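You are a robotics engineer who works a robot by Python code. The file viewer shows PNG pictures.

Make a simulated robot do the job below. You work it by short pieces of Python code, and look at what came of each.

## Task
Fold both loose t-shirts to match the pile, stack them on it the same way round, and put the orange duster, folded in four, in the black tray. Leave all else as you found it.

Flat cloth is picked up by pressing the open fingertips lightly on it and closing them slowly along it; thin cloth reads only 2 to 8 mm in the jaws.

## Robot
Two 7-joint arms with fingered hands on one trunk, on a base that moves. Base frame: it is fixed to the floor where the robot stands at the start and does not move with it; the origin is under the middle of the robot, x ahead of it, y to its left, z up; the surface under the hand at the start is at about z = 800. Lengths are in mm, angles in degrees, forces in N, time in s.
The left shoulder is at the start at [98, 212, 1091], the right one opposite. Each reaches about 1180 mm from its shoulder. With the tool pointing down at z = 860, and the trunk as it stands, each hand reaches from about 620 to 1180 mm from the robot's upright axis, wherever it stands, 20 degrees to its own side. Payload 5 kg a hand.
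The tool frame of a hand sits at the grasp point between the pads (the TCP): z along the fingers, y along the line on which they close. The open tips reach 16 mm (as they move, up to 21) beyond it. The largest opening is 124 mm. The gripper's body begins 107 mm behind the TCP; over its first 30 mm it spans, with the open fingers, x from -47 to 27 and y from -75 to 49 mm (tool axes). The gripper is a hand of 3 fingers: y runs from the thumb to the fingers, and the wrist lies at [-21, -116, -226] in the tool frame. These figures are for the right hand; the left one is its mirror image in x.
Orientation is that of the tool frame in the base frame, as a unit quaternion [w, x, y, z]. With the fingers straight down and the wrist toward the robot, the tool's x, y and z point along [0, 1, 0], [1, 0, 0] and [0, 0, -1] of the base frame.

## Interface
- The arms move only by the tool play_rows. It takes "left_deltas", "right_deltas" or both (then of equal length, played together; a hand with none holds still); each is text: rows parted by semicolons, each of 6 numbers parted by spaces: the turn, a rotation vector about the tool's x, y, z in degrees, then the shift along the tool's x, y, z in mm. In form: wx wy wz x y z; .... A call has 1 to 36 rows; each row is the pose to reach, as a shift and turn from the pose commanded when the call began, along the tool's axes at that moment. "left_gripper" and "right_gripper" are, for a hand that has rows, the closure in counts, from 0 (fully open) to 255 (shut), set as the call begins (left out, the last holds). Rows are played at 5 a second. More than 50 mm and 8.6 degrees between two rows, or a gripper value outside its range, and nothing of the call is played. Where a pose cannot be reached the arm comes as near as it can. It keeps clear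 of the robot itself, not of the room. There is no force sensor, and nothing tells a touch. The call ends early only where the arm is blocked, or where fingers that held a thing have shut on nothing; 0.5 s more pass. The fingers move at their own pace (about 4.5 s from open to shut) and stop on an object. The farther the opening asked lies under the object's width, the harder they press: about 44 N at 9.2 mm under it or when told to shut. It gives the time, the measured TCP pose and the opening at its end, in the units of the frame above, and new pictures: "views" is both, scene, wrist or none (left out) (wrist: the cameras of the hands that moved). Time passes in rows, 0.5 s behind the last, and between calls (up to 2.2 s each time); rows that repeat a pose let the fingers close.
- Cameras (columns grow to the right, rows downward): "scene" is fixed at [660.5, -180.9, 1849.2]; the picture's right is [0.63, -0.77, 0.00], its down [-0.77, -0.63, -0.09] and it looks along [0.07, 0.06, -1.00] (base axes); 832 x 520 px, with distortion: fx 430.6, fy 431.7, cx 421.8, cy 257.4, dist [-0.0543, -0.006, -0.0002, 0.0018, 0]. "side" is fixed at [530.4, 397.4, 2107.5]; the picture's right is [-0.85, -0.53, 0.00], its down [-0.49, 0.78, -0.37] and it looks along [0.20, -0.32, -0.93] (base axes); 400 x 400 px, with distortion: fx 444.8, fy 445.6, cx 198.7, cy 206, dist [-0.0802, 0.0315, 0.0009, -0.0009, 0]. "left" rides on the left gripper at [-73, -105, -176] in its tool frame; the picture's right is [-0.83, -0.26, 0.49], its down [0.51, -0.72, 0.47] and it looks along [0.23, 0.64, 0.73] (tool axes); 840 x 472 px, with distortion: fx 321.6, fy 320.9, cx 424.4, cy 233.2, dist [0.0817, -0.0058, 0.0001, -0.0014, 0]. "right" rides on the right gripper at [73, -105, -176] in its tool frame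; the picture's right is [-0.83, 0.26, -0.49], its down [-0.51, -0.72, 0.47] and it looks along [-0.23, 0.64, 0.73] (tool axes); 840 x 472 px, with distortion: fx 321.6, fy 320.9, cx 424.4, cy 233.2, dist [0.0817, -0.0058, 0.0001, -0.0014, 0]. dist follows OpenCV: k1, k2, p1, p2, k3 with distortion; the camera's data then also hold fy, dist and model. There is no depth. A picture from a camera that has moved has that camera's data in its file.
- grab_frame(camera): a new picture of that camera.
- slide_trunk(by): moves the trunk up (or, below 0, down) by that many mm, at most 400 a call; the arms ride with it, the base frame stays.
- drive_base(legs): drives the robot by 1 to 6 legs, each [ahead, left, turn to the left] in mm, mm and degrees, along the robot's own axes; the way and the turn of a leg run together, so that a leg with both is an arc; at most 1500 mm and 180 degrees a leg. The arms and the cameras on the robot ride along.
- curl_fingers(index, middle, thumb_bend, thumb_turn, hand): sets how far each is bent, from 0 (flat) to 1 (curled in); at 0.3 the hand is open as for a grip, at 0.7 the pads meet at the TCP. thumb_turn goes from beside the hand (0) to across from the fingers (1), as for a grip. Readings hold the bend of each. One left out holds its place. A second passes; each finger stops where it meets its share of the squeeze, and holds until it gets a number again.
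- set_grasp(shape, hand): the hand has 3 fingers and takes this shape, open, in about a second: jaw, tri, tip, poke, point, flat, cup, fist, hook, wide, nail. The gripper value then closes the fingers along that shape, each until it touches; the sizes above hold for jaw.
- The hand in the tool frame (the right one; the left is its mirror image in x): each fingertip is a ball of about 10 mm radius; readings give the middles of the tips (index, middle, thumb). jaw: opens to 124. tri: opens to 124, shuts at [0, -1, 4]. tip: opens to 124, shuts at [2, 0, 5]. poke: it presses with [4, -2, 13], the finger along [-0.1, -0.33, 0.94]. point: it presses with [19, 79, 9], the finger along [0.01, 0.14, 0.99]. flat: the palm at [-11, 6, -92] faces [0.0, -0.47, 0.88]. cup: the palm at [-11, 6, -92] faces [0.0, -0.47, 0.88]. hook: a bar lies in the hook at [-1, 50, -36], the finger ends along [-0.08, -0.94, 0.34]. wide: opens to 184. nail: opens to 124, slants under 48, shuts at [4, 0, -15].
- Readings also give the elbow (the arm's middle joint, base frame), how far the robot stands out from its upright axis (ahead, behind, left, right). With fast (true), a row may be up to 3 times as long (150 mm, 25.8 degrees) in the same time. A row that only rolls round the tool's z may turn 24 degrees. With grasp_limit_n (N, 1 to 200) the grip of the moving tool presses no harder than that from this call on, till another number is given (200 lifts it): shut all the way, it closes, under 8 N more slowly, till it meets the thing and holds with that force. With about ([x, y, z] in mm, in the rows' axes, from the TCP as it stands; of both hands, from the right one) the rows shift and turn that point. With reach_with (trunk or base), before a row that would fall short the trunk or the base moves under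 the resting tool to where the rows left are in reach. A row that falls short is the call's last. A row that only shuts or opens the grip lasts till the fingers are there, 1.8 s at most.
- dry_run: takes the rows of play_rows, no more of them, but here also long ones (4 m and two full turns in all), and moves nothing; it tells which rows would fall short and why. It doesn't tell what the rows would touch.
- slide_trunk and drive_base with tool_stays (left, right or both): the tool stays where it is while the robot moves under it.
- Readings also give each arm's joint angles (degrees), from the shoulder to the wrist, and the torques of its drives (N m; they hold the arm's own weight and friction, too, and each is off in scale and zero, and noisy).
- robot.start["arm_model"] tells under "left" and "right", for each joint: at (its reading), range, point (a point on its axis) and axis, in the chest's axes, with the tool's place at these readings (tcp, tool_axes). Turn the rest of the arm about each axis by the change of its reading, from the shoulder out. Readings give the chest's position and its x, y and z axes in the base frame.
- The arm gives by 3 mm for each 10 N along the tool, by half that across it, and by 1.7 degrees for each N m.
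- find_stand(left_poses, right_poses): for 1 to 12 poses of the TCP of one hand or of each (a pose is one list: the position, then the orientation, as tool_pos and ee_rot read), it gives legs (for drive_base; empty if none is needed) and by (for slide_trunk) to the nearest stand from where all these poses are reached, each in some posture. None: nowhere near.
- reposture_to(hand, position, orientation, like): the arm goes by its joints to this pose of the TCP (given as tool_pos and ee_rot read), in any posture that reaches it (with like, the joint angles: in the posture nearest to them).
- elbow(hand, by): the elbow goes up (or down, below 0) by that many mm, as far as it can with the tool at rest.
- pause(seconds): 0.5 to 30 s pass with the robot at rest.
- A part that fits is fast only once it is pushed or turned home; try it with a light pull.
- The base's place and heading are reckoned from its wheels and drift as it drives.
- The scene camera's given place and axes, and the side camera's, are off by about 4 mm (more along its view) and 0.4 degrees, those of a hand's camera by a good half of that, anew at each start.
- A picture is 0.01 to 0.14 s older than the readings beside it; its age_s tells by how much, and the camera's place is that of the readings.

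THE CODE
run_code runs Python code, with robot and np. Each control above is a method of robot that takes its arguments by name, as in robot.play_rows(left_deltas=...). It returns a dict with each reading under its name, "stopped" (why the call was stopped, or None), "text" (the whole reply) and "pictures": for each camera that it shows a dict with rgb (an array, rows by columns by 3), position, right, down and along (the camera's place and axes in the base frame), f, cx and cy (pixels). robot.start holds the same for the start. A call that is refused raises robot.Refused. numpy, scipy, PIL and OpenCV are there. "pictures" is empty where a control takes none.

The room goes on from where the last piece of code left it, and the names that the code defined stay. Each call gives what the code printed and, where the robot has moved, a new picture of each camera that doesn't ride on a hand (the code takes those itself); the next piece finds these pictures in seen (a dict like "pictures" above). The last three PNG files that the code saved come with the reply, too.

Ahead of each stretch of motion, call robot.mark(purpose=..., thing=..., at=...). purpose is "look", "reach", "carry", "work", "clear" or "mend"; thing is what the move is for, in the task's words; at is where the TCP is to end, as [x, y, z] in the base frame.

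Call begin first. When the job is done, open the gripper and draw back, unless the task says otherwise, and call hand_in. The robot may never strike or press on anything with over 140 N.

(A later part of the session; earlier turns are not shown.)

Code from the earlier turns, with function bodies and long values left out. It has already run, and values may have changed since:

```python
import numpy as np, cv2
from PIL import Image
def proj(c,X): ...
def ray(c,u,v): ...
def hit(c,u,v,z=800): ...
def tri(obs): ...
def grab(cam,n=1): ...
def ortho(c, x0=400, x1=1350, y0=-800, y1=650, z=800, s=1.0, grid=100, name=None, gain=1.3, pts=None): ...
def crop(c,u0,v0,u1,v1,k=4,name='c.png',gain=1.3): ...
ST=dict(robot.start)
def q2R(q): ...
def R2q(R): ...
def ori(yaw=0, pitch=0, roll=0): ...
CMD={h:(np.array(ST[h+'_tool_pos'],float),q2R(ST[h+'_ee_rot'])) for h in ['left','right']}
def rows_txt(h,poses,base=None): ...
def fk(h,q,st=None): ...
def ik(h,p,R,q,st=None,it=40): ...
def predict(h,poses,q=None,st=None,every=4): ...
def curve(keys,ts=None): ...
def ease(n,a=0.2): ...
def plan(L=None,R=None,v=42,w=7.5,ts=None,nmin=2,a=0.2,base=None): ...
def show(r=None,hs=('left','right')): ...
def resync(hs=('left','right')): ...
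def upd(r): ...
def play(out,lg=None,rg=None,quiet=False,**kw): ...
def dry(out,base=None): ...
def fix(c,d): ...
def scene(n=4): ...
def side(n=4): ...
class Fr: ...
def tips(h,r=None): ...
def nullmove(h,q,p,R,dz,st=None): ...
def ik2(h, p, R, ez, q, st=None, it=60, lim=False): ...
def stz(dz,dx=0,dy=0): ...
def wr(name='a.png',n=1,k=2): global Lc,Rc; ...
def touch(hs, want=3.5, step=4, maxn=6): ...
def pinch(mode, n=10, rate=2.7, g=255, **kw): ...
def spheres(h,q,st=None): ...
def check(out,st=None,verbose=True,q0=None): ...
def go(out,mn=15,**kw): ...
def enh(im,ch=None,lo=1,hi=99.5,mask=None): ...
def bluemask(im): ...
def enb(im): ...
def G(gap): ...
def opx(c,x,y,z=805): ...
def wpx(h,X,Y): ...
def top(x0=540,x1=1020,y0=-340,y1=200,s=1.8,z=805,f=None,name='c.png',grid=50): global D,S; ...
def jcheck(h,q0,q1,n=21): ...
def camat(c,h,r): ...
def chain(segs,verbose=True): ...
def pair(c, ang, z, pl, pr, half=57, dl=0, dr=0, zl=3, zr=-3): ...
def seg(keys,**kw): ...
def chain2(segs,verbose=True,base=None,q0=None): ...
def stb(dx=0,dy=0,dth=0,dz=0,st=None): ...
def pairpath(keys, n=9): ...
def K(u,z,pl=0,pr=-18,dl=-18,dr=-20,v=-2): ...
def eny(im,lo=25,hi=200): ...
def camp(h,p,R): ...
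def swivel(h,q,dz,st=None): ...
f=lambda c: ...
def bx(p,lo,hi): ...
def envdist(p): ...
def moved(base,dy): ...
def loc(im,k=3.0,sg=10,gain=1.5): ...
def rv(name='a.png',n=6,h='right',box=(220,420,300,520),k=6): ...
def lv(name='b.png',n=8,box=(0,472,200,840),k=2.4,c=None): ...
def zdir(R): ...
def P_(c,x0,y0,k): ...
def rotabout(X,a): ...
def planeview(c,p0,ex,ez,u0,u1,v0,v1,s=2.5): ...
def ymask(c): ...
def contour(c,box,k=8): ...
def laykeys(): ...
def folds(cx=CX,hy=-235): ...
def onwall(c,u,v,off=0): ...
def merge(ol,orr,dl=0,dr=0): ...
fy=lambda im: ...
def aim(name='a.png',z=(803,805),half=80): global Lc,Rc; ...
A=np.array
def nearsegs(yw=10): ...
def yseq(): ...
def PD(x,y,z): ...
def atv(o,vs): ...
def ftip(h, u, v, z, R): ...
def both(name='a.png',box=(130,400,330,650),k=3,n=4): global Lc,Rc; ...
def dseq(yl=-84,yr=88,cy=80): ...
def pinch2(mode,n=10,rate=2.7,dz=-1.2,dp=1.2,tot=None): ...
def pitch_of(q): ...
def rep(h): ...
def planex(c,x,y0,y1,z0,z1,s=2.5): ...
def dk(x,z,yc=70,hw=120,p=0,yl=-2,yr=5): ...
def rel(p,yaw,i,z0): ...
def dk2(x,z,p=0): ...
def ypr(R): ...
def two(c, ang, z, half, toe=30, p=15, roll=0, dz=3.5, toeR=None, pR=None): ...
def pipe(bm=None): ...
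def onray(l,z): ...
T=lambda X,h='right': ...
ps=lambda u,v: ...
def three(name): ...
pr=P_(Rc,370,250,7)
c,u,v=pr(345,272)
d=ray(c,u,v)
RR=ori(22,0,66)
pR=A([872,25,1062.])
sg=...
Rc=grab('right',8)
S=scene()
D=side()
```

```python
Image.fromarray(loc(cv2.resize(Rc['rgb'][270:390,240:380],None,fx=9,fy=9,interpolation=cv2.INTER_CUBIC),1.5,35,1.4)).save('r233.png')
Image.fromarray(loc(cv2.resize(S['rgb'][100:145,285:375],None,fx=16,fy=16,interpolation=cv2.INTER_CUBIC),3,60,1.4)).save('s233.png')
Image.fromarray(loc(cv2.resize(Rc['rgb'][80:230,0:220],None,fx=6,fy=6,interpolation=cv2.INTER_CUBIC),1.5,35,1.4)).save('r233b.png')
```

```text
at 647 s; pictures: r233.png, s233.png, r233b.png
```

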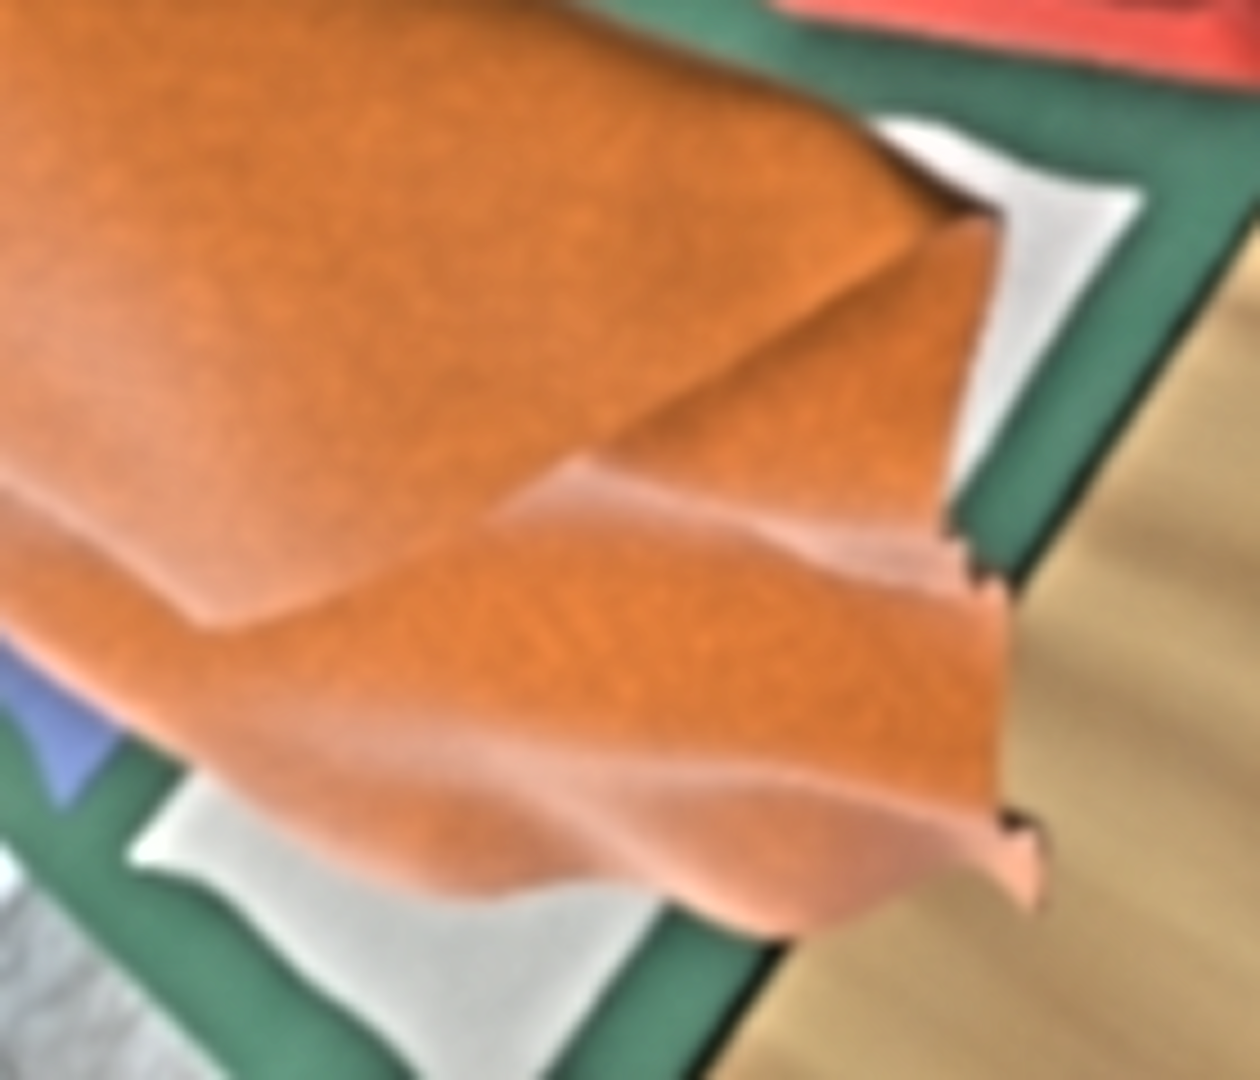

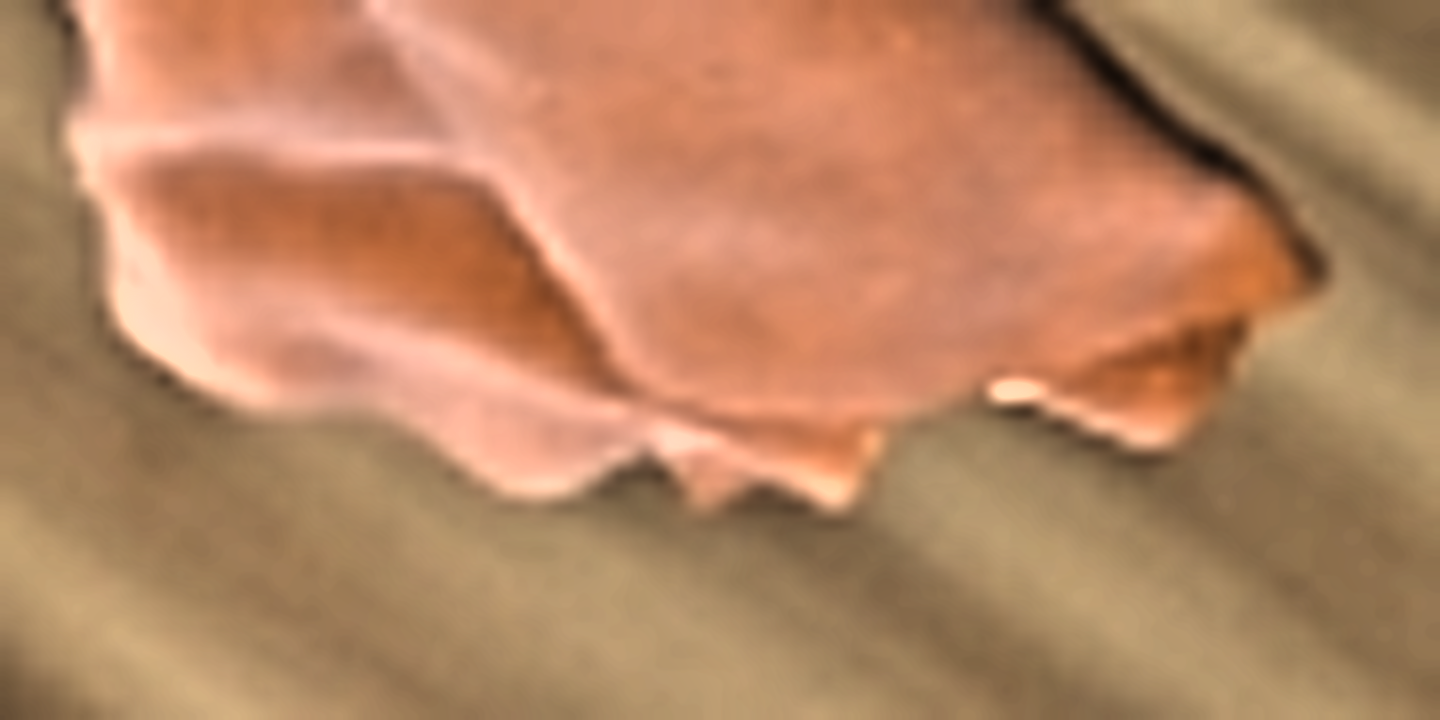

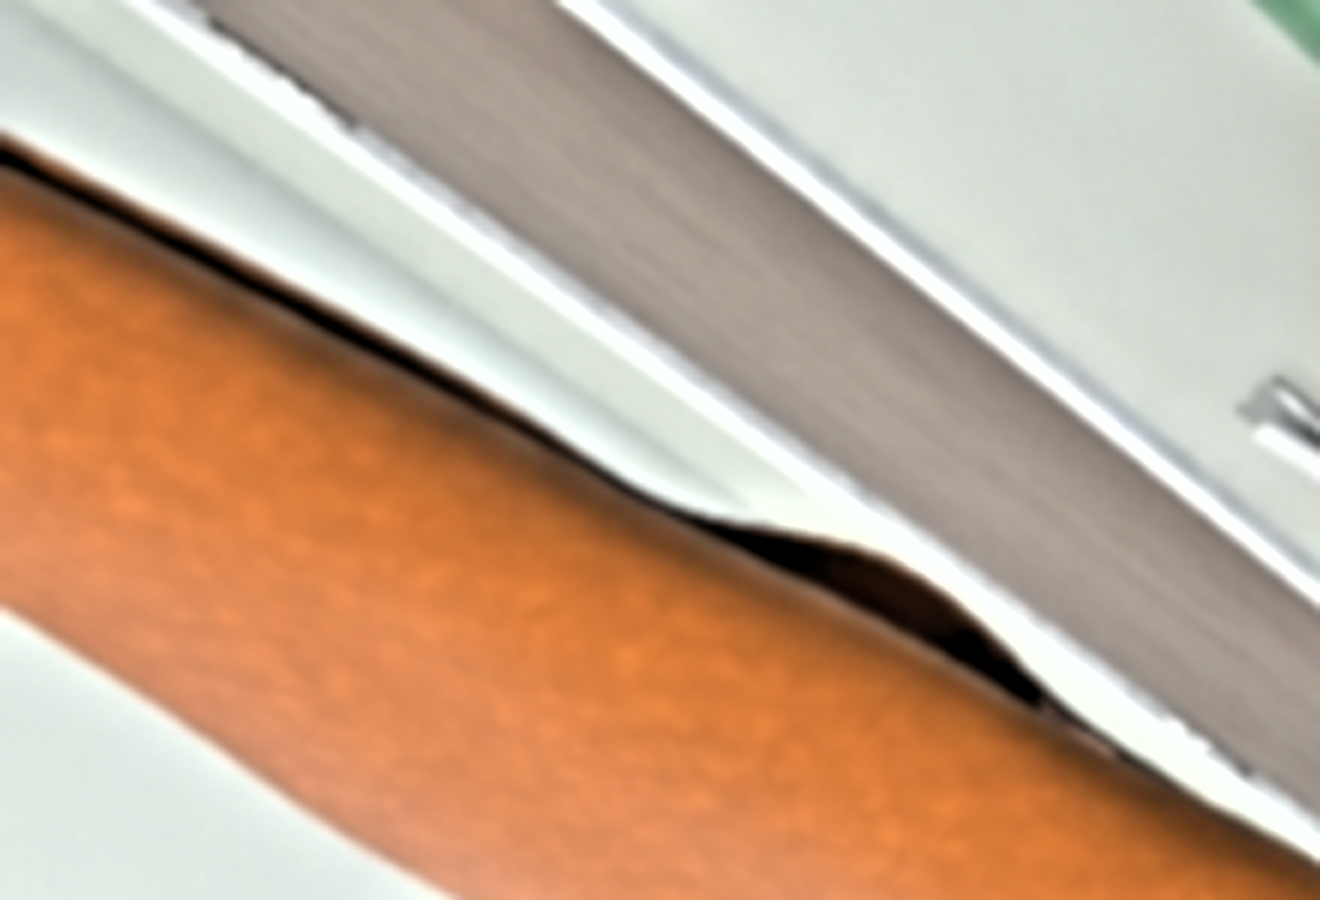

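```python
pr=P_(Rc,240,270,9); ps=P_(S,285,100,16)
E_=[]
for nm,r,s_ in (('Dp',(205,628),(650,395)),('mid',(480,522),(930,400)),('n',(930,228),(1250,315)),('P',(1000,212),(1328,272)),('W1',(945,530),(1165,445)),('W1b',(968,548),(1000,388)),('W2',(1005,592),(882,432)),('W3',(1000,815),(840,505)),('W4',(1040,830),(755,485)),('C',(1032,910),(705,510))):
    X,e=tri([pr(*r),ps(*s_)]); E_.append(X); print(nm,X.round(),np.round(e,1),T(X),round(np.linalg.norm(X-A([828,168,1331]))), round(sum(np.linalg.norm(E_[i+1]-E_[i]) for i in range(len(E_)-1))))
X,e=tri([P_(Rc,0,80,6)(880,555),P_(S,260,20,7)(482,332)]); print('F',X.round(),e,np.linalg.norm(X-A([828,168,1331])))
```

```text
Dp [ 792.  155. 1078.] [1.6 1.6] [ 76. -26. 131.] 256 0
mid [ 812.  130. 1075.] [1.7 1.7] [ 61. -16. 104.] 259 32
n [ 850.  111. 1066.] [2.1 2.1] [40. 12. 79.] 272 75
P [ 857.  108. 1064.] [0.9 0.9] [35. 18. 75.] 275 83
W1 [ 833.  117. 1043.] [1.1 1.1] [23. -1. 99.] 293 117
W1b [ 832.  147. 1020.] [0.6 0.6] [ 14.   9. 134.] 312 155
W2 [ 827.  164. 1000.] [5.1 5.1] [  3.  11. 159.] 331 181
W3 [814. 168. 982.] [0.8 0.8] [-10.  -1. 174.] 349 204
W4 [813. 188. 961.] [0.1 0.1] [-22.   6. 199.] 371 233
C [806. 195. 951.] [1.5 1.5] [-28.   3. 211.] 382 247
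F [ 843.  152. 1215.] [np.float64(0.9145006050288407), np.float64(0.9145006050288111)] 118.4096266341766
at 647 s; pictures: none, as the robot has not moved
```

```python
R=ori(24,0,80); pin=A([830,125,1049.]); tg=pin-R.apply([3,0,5]); print(tg.round(),zdir(R).round(2))
robot.mark(purpose='reach',thing='orange duster',at=[float(v) for v in tg.round()])
go(plan(R=[(tg-zdir(R)*55+A([0,0,-4.]),R),(tg,R)],v=16),rg=G(54))
Rc=grab('right',6); S=scene()
Image.fromarray(np.hstack([loc(cv2.resize(Rc['rgb'][220:380,330:500],None,fx=6,fy=6,interpolation=cv2.INTER_CUBIC),1,25,1.4),loc(cv2.resize(S['rgb'][60:180,290:410],None,fx=8,fy=8,interpolation=cv2.INTER_CUBIC),1,25,1.4)])).save('s234.png')
```

```text
[ 832.  120. 1047.] [-0.4   0.9  -0.17]
clear: [('right jlim5', (60, 4)), ('right palm-towelW', (71, 0)), ('right wrist-towelW', (113, 2)), ('right elbow-rrail', (119, 0)), ('right elbow-toolbox', (124, 9))]
  end right [ 90.  39. -69.  79. 148. -45.   2.] elb [ 428. -343. 1077.]
t 649.6 rows 10
right pos [ 832.9  119.2 1045.8] err [ 0.7 -0.8 -1.1] rerr [0.1 0.2 0.1] gap 50.8 elb [ 421. -328. 1042.]
   tips [[7.7, 36.3, 5.2], [-16.3, 35.7, 4.7], [-1.1, -37.3, 4.0]] z [1052.4 1028.9 1044.1] q [ 84.  36. -58.  79. 137. -48.   8.] tq [44.73, 5.15, 14.05, 5.66, 1.58, 0.13, -0.07]
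at 650 s; pictures: scene, side, s234.png
```

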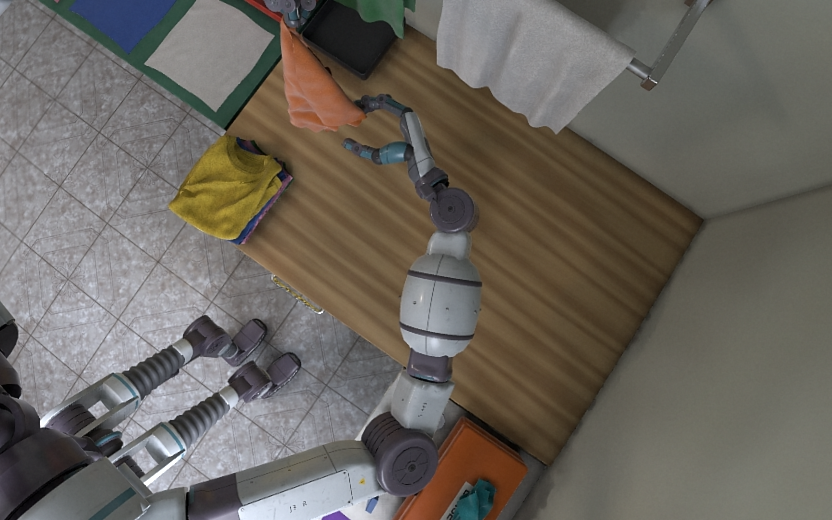

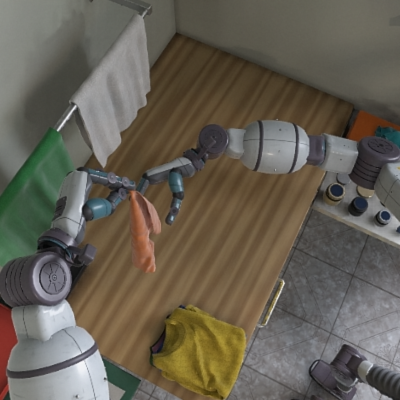

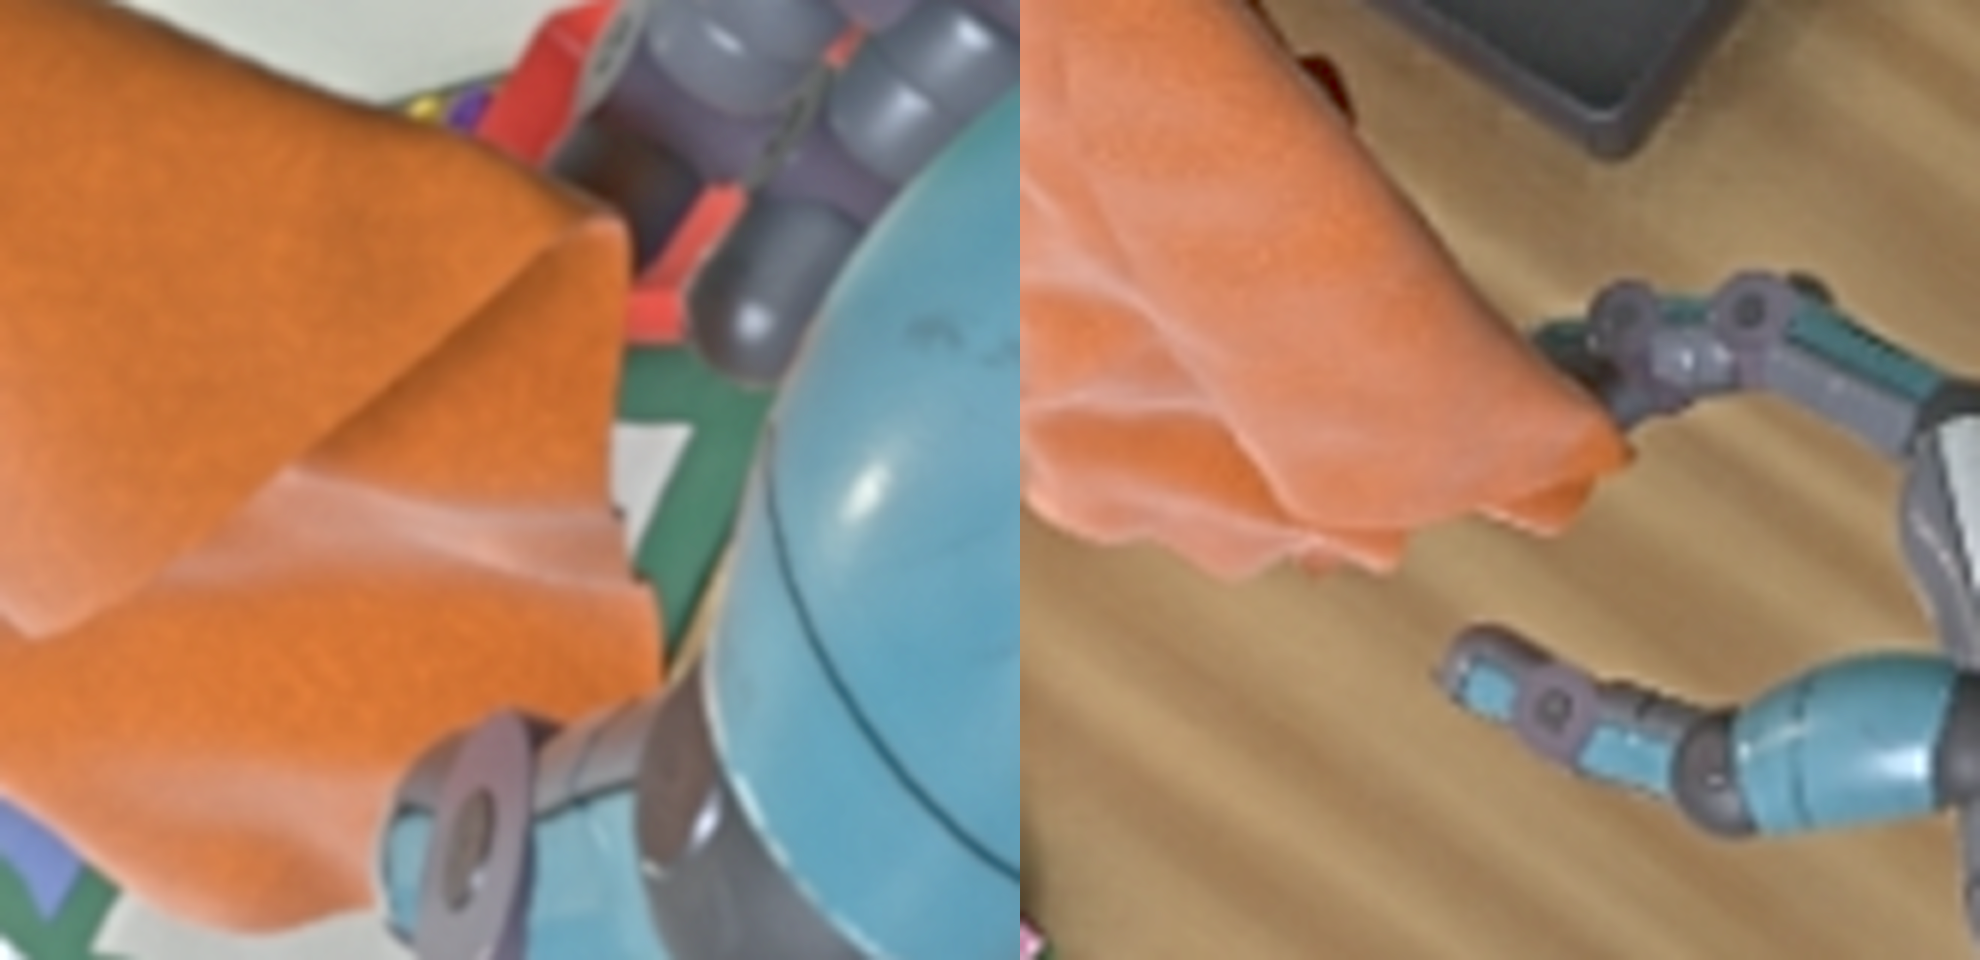

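```python
p,R=CMD['right']
play({'right':[(p+R.apply(A([2,1,5.])*min(1,(i+1)/3)),R) for i in range(12)]},rg=255,grasp_limit_n=22)
Rc=grab('right',6); S=scene()
Image.fromarray(np.hstack([loc(cv2.resize(Rc['rgb'][220:380,330:500],None,fx=6,fy=6,interpolation=cv2.INTER_CUBIC),1,25,1.4),loc(cv2.resize(S['rgb'][60:180,290:410],None,fx=8,fy=8,interpolation=cv2.INTER_CUBIC),1,25,1.4)])).save('s235.png')
```

```text
t 652.4 rows 12
right pos [ 831.8  124.1 1047.3] err [ 0.8 -1.1 -0.7] rerr [0.1 0.2 0.1] gap 0.0 elb [ 422. -327. 1042.]
   tips [[8.7, 7.6, 5.8], [-15.1, 1.8, 4.7], [0.2, -10.7, 4.0]] z [1054.9 1031.6 1046.8] q [ 84.  36. -58.  79. 137. -48.   9.] tq [44.49, 5.16, 13.95, 5.72, 1.52, 0.22, -0.07]
at 654 s; pictures: scene, side, s235.png
```

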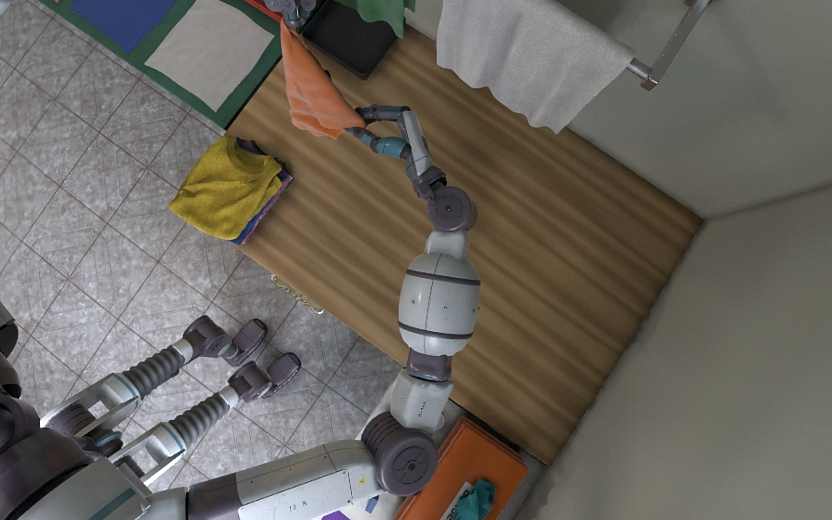

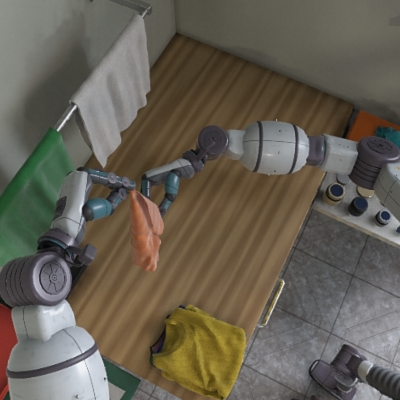

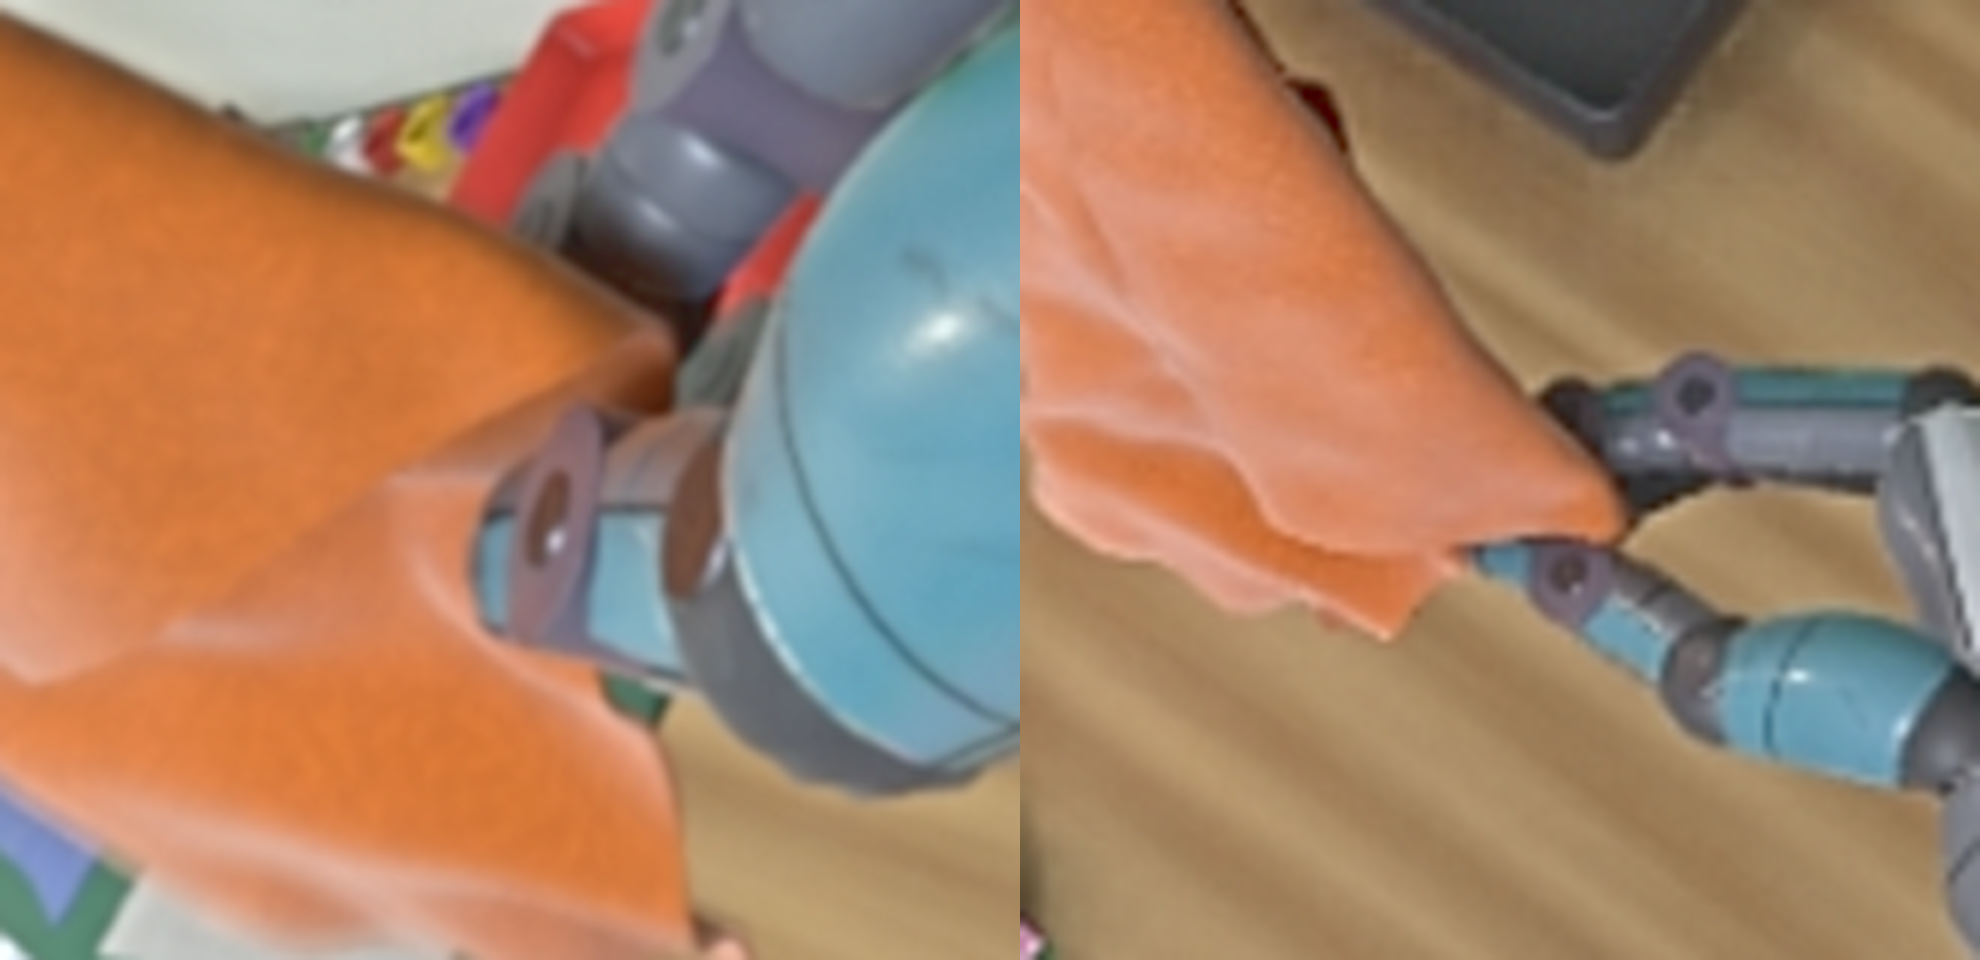

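```python
s1=dict(L=[(A([835,215,1250.]),ori(-32,8,-55)),(A([840,215,1130.]),ori(-28,0,-68))],R=[(A([832,40,1120.]),ori(25,3,72)),(A([830,40,1310.]),ori(28,10,58))],v=28)
s2=dict(L=[(A([848,222,1115.]),ori(-28,0,-70))],v=4,nmin=6)
s3=dict(L=[(A([868,190,1070.]),ori(-28,0,-72))],v=20)
outs=chain2([s1,s2,s3]); o=outs[0]; print([round(np.linalg.norm(a[0]-b[0])) for a,b in zip(o['left'],o['right'])])
```

```text
clear: [('left palm-towelG', (74, 13)), ('right elbow-rrail', (93, 11)), ('left jlim5', (97, 13)), ('left palm-rail', (98, 7)), ('right elbow-shelf', (101, 0))]
  end left [101.  50. -71.  85. 140. -47.  11.] elb [ 466.  696. 1161.]
  end right [109.  42. -58.  80. 128. -60.  16.] elb [ 441. -371. 1210.]
clear: [('left palm-towelG', (66, 5)), ('left jlim5', (89, 5)), ('left wrist-towelG', (97, 5)), ('left palm-rail', (137, 0)), ('left wrist-rail', (142, 0))]
  end left [ 98.  49. -70.  82. 142. -48.   8.] elb [ 466.  692. 1148.]
clear: [('left palm-towelG', (45, 3)), ('left wrist-towelG', (74, 3)), ('left jlim5', (84, 3)), ('left cam-towelG', (137, 3)), ('left wrist-rail', (149, 0))]
  end left [ 95.  44. -69.  77. 143. -48.   4.] elb [ 485.  659. 1119.]
[283, 272, 258, 247, 234, 215, 195, 181, 175, 180, 196, 219, 239, 251]
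at 654 s; pictures: none, as the robot has not moved
```

```python
s1=dict(L=[(A([830,210,1250.]),ori(-32,8,-55)),(A([828,205,1130.]),ori(-30,0,-66))],R=[(A([828,40,1120.]),ori(25,3,72)),(A([815,35,1310.]),ori(28,10,58))],v=28)
s2=dict(L=[(A([838,212,1110.]),ori(-30,0,-68))],v=4,nmin=6)
robot.mark(purpose='mend',thing='orange duster',at=[815,35,1310])
go(plan(**s1),quiet=True); go(plan(**s2),lg=G(38))
Lc=grab('left',6);Rc=grab('right',6); S=scene()
Image.fromarray(np.vstack([Lc['rgb'],Rc['rgb']])).save('w236.png'); print(ST['right_fingertips'])
```

```text
clear: [('left palm-towelG', (83, 13)), ('right elbow-rrail', (83, 11)), ('right elbow-shelf', (101, 0)), ('left jlim5', (103, 13)), ('left palm-rail', (104, 7))]
  end left [102.  50. -72.  86. 138. -48.  11.] elb [ 468.  695. 1166.]
  end right [108.  44. -58.  83. 128. -60.  16.] elb [ 430. -382. 1208.]
clear: [('left palm-towelG', (72, 6)), ('left jlim5', (98, 6)), ('left wrist-towelG', (98, 6)), ('left palm-rail', (141, 0)), ('left wrist-rail', (143, 0))]
  end left [ 99.  49. -70.  83. 139. -50.   9.] elb [ 469.  689. 1145.]
t 659.9 rows 7
left pos [ 837.6  213.1 1110.4] err [-0.4  1.1  0.4] rerr [ 0.4 -0.3 -0.1] gap 39.5 elb [ 469.  689. 1148.]
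   tips [[-8.9, 27.9, 4.6], [15.0, 28.9, 3.8], [0.0, -29.7, 2.7]] z [1116.8 1094.9 1109.5] q [ 99.  49. -70.  83. 140. -50.   8.] tq [39.96, 9.27, 18.52, 6.63, 1.08, 0.62, 0.04]
[[10.4, 8.4, 6.4], [-15.4, -3.1, 2.6], [0.8, -5.7, 2.8]]
at 664 s; pictures: scene, side, w236.png
```

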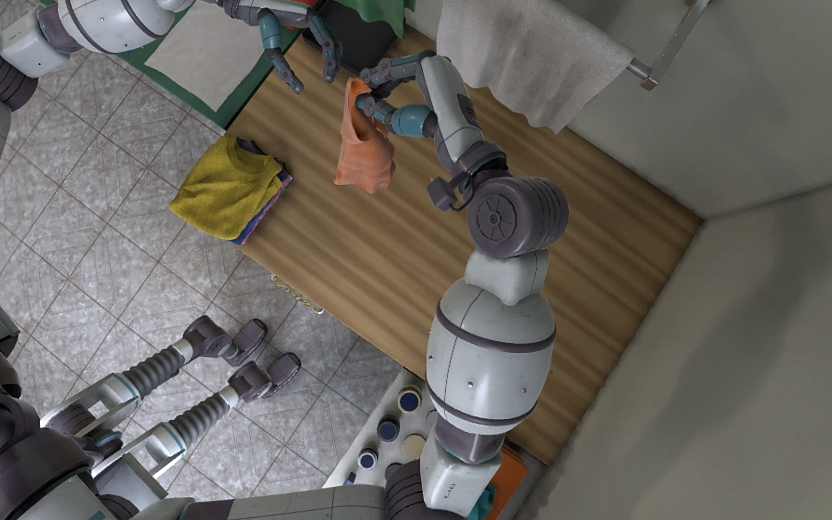

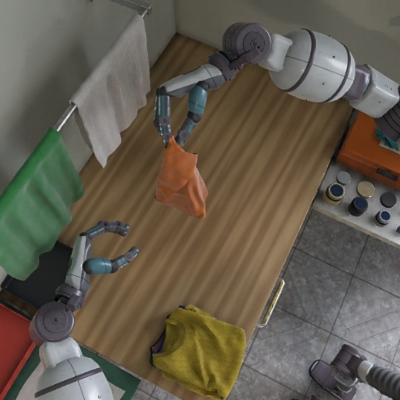

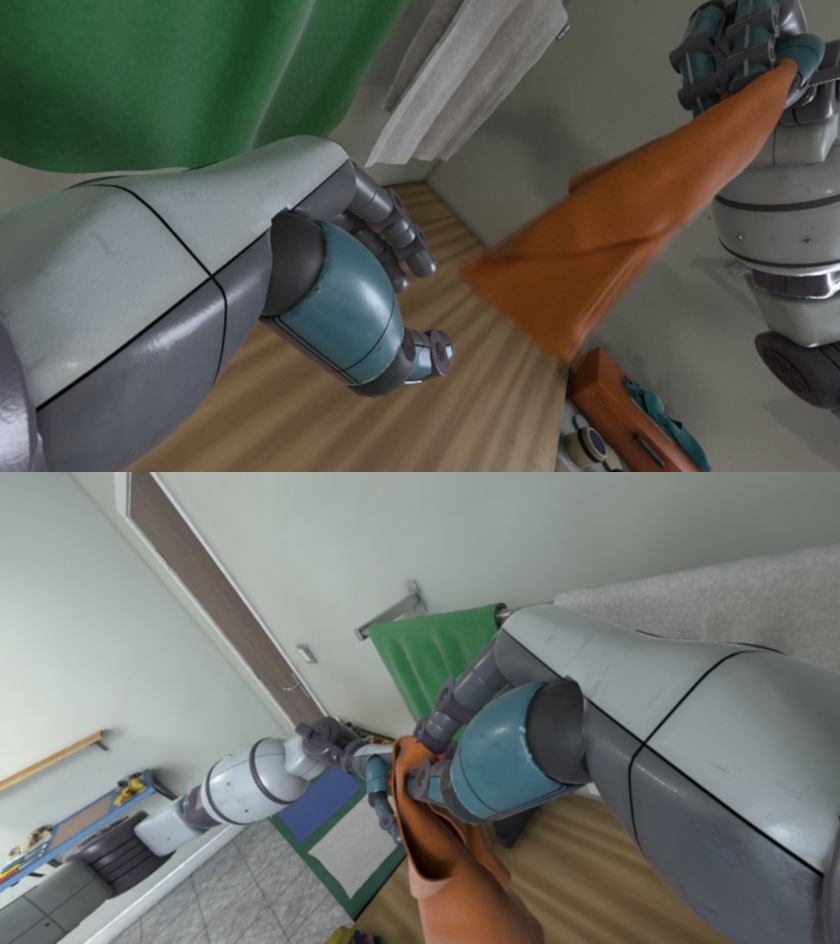

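```python
Lc=grab('left',3); Lc=grab('left',6); S=scene(); D=side()
Image.fromarray(loc(cv2.resize(Lc['rgb'][50:380,440:820],None,fx=4,fy=4,interpolation=cv2.INTER_CUBIC),1,25,1.5)).save('l237.png')
Image.fromarray(np.hstack([loc(cv2.resize(S['rgb'][70:200,320:420],None,fx=8,fy=8,interpolation=cv2.INTER_CUBIC),1,25,1.4),loc(cv2.resize(D['rgb'][110:240,135:225],None,fx=8,fy=8,interpolation=cv2.INTER_CUBIC),1,25,1.4)])).save('s237.png')
```

```text
at 664 s; pictures: l237.png, s237.png
```

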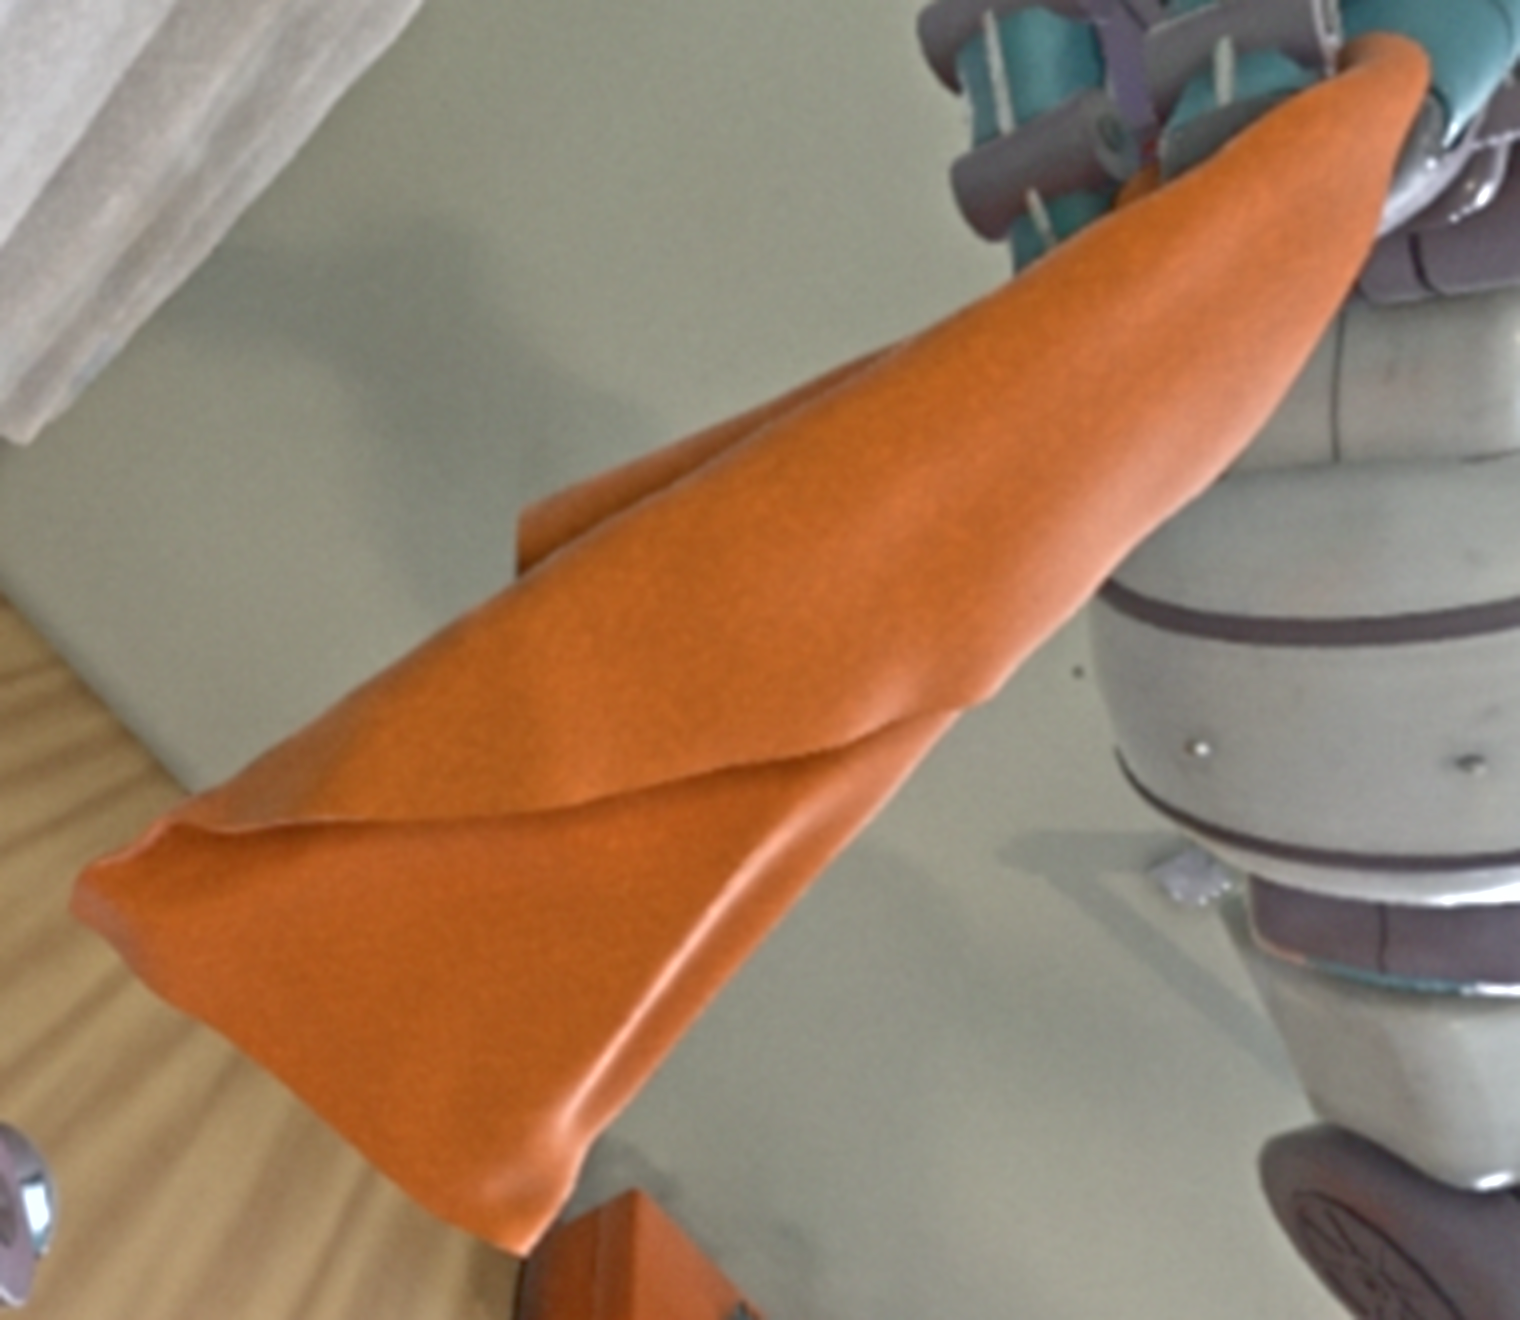

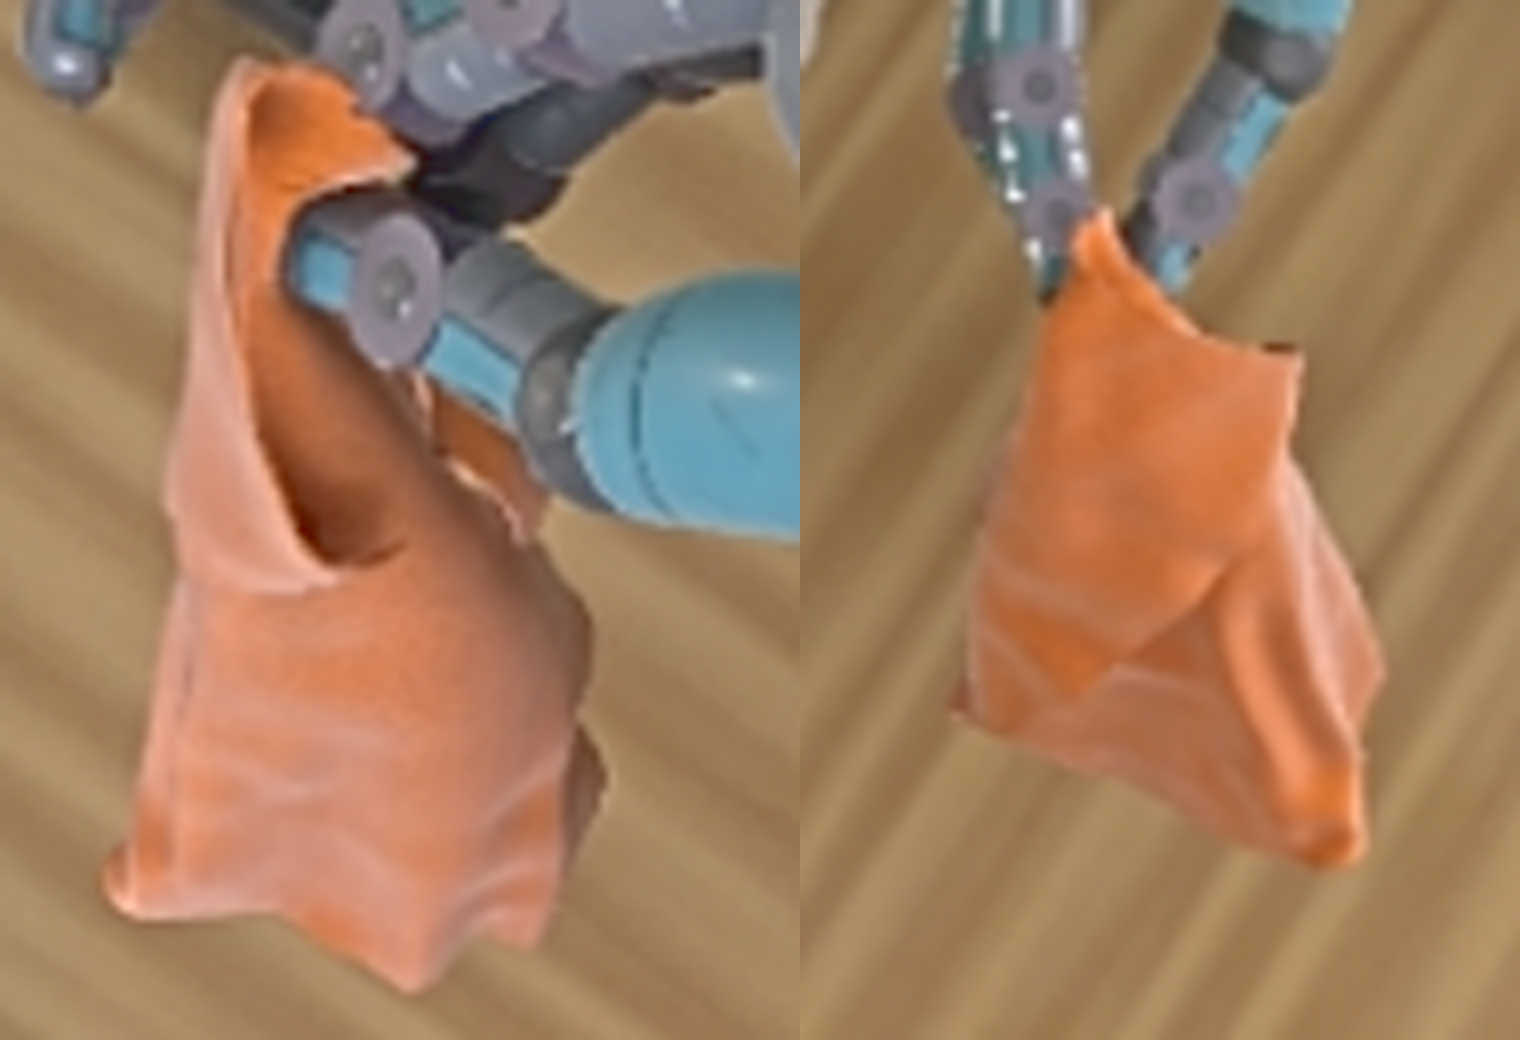

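```python
pl=P_(Lc,440,50,4); ps=P_(S,320,70,8); pd0=P_(D,135,110,8); pd=lambda u,v:pd0(u-800,v)
Ep=A(ST['right_tool_pos'])+CMD['right'][1].apply([3,0,5])
for nm,obs in (('F',[pl(525,1252),pd(1335,866),ps(125,917)]),('F2',[pl(525,1252),pd(1335,866)]),('F3',[pl(525,1252),ps(125,917)]),('Fb',[pl(440,1215),pd(1290,850)]),('Fb',[pl(440,1215),ps(103,880)]),('A',[pl(72,900),pd(950,715)]),('v',[pl(560,1130),pd(1300,790)]),('D',[pl(992,690),pd(1298,355)]),('b1',[ps(410,990),pd(1382,680)]),('C',[pl(520,515),ps(530,540)])):
    X,e=tri(obs); print(nm,X.round(),np.round(e,1),T(X,'left'),round(np.linalg.norm(X-Ep)))
```

```text
F [ 719.   67. 1091.] [3.2 6.  4.8] [-51. -30. 179.] 240
F2 [ 720.   74. 1097.] [1. 1.] [-55. -33. 170.] 234
F3 [ 716.   62. 1091.] [1. 1.] [-54. -30. 184.] 240
Fb [ 736.   74. 1087.] [1.6 1.6] [-42. -19. 167.] 238
Fb [ 727.   72. 1084.] [6.4 6.4] [-42. -26. 174.] 243
A [ 851.   88. 1072.] [4.7 4.7] [ -3.  73. 107.] 245
v [ 737.   67. 1121.] [1.4 1.4] [-76. -15. 159.] 205
D [ 767.    4. 1246.] [13.1 13.1] [-207.   42.  149.] 86
b1 [ 747.    5. 1073.] [0.3 0.3] [-50.  25. 222.] 247
C [ 834.   16. 1199.] [17.4 17.4] [-147.   95.  126.] 114
at 664 s; pictures: none, as the robot has not moved
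```

```python
for RR in (ori(75,30,10),ori(75,15,25),ori(85,20,0),ori(70,10,35),ori(90,10,-10)):
    print(ypr(RR),zdir(RR).round(2)); chain2([dict(R=[(A([815,45,1310.]),RR)])])
```

```text
[75 30 10] [-0.04  0.52 -0.85]
clear: [('right elbow-rrail', (86, 0)), ('right palm-rail', (126, 0)), ('right palm-towelW', (129, 0)), ('right jlim5', (142, 1)), ('right fore-rrail', (143, 0))]
  end right [110.  36. -51.  77. 125. -75. -36.] elb [ 473. -333. 1216.]
[75 15 25] [-0.35  0.34 -0.88]
clear: [('right jlim6', (87, 8)), ('right elbow-rrail', (88, 0)), ('right palm-rail', (113, 4)), ('right wrist-rail', (117, 6)), ('right palm-towelW', (118, 4))]
  end right [118.  28. -58.  60. 127. -93. -29.] elb [ 511. -273. 1268.]
[85 20  0] [ 0.03  0.34 -0.94]
clear: [('right elbow-rrail', (86, 0)), ('right palm-rail', (125, 1)), ('right palm-towelW', (129, 1)), ('right jlim6', (133, 11)), ('right jlim5', (142, 0))]
  end right [115.  34. -55.  75. 120. -82. -42.] elb [ 485. -317. 1251.]
[70 10 35] [-0.49  0.33 -0.81]
clear: [('right jlim6', (72, 6)), ('right elbow-rrail', (91, 0)), ('right wrist-rail', (98, 6)), ('right palm-rail', (101, 5)), ('right wrist-towelW', (106, 6))]
  end right [119.  26. -60.  55. 129. -97. -21.] elb [ 519. -258. 1275.]
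[ 90  10 -10] [ 0.17  0.17 -0.97]
clear: [('right elbow-rrail', (86, 0)), ('right palm-rail', (126, 2)), ('right jlim6', (127, 13)), ('right palm-towelW', (129, 1)), ('right jlim5', (142, 0))]
  end right [119.  34. -58.  78. 113. -83. -46.] elb [ 484. -316. 1277.]
at 664 s; pictures: none, as the robot has not moved
```

```python
robot.mark(purpose='mend',thing='orange duster',at=[832,185,1085])
go(plan(R=[(A([815,40,1315.]),ori(80,25,5))],L=[(A([835,190,1088.]),ori(-26,0,-74))],w=6))
Lc=grab('left',4);Lc=grab('left',6); S=scene(); D=side()
Image.fromarray(loc(cv2.resize(Lc['rgb'][20:400,400:840],None,fx=3,fy=3,interpolation=cv2.INTER_CUBIC),1,25,1.5)).save('l238.png')
Image.fromarray(np.hstack([loc(cv2.resize(S['rgb'][70:200,300:420],None,fx=8,fy=8,interpolation=cv2.INTER_CUBIC),1,25,1.4),loc(cv2.resize(D['rgb'][110:240,125:225],None,fx=8,fy=8,interpolation=cv2.INTER_CUBIC),1,25,1.4)])).save('s238.png')
```

```text
clear: [('left palm-towelG', (73, 0)), ('right elbow-rrail', (85, 0)), ('left jlim5', (86, 12)), ('left wrist-towelG', (98, 0)), ('right palm-rail', (126, 1))]
  end left [ 94.  48. -69.  86. 143. -42.   9.] elb [ 461.  688. 1120.]
  end right [113.  35. -53.  75. 123. -79. -39.] elb [ 479. -326. 1238.]
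t 666.9 rows 13
left pos [ 834.9  191.1 1088.6] err [-0.1  1.1  0.6] rerr [-0.  0.  0.] gap 39.5 elb [ 461.  689. 1121.]
   tips [[-8.9, 27.9, 4.6], [15.0, 28.9, 3.8], [0.0, -29.7, 2.7]] z [1095.9 1073.1 1087.8] q [ 94.  49. -69.  86. 143. -42.   8.] tq [38.59, 10.47, 18.81, 6.89, 0.9, 0.54, 0.04]
right pos [ 815.8   38.6 1314.5] err [ 0.8 -1.4 -0.5] rerr [ 0.   0.2 -0.1] gap 0.0 elb [ 481. -324. 1234.]
   tips [[9.9, 9.9, 5.9], [-15.5, -2.5, 1.8], [0.2, -5.1, 2.9]] z [1314.2 1310.6 1309.7] q [113.  35. -52.  74. 122. -80. -39.] tq [47.64, -1.04, 12.19, 1.12, 1.53, 0.92, 0.16]
at 671 s; pictures: scene, side, l238.png, s238.png
```

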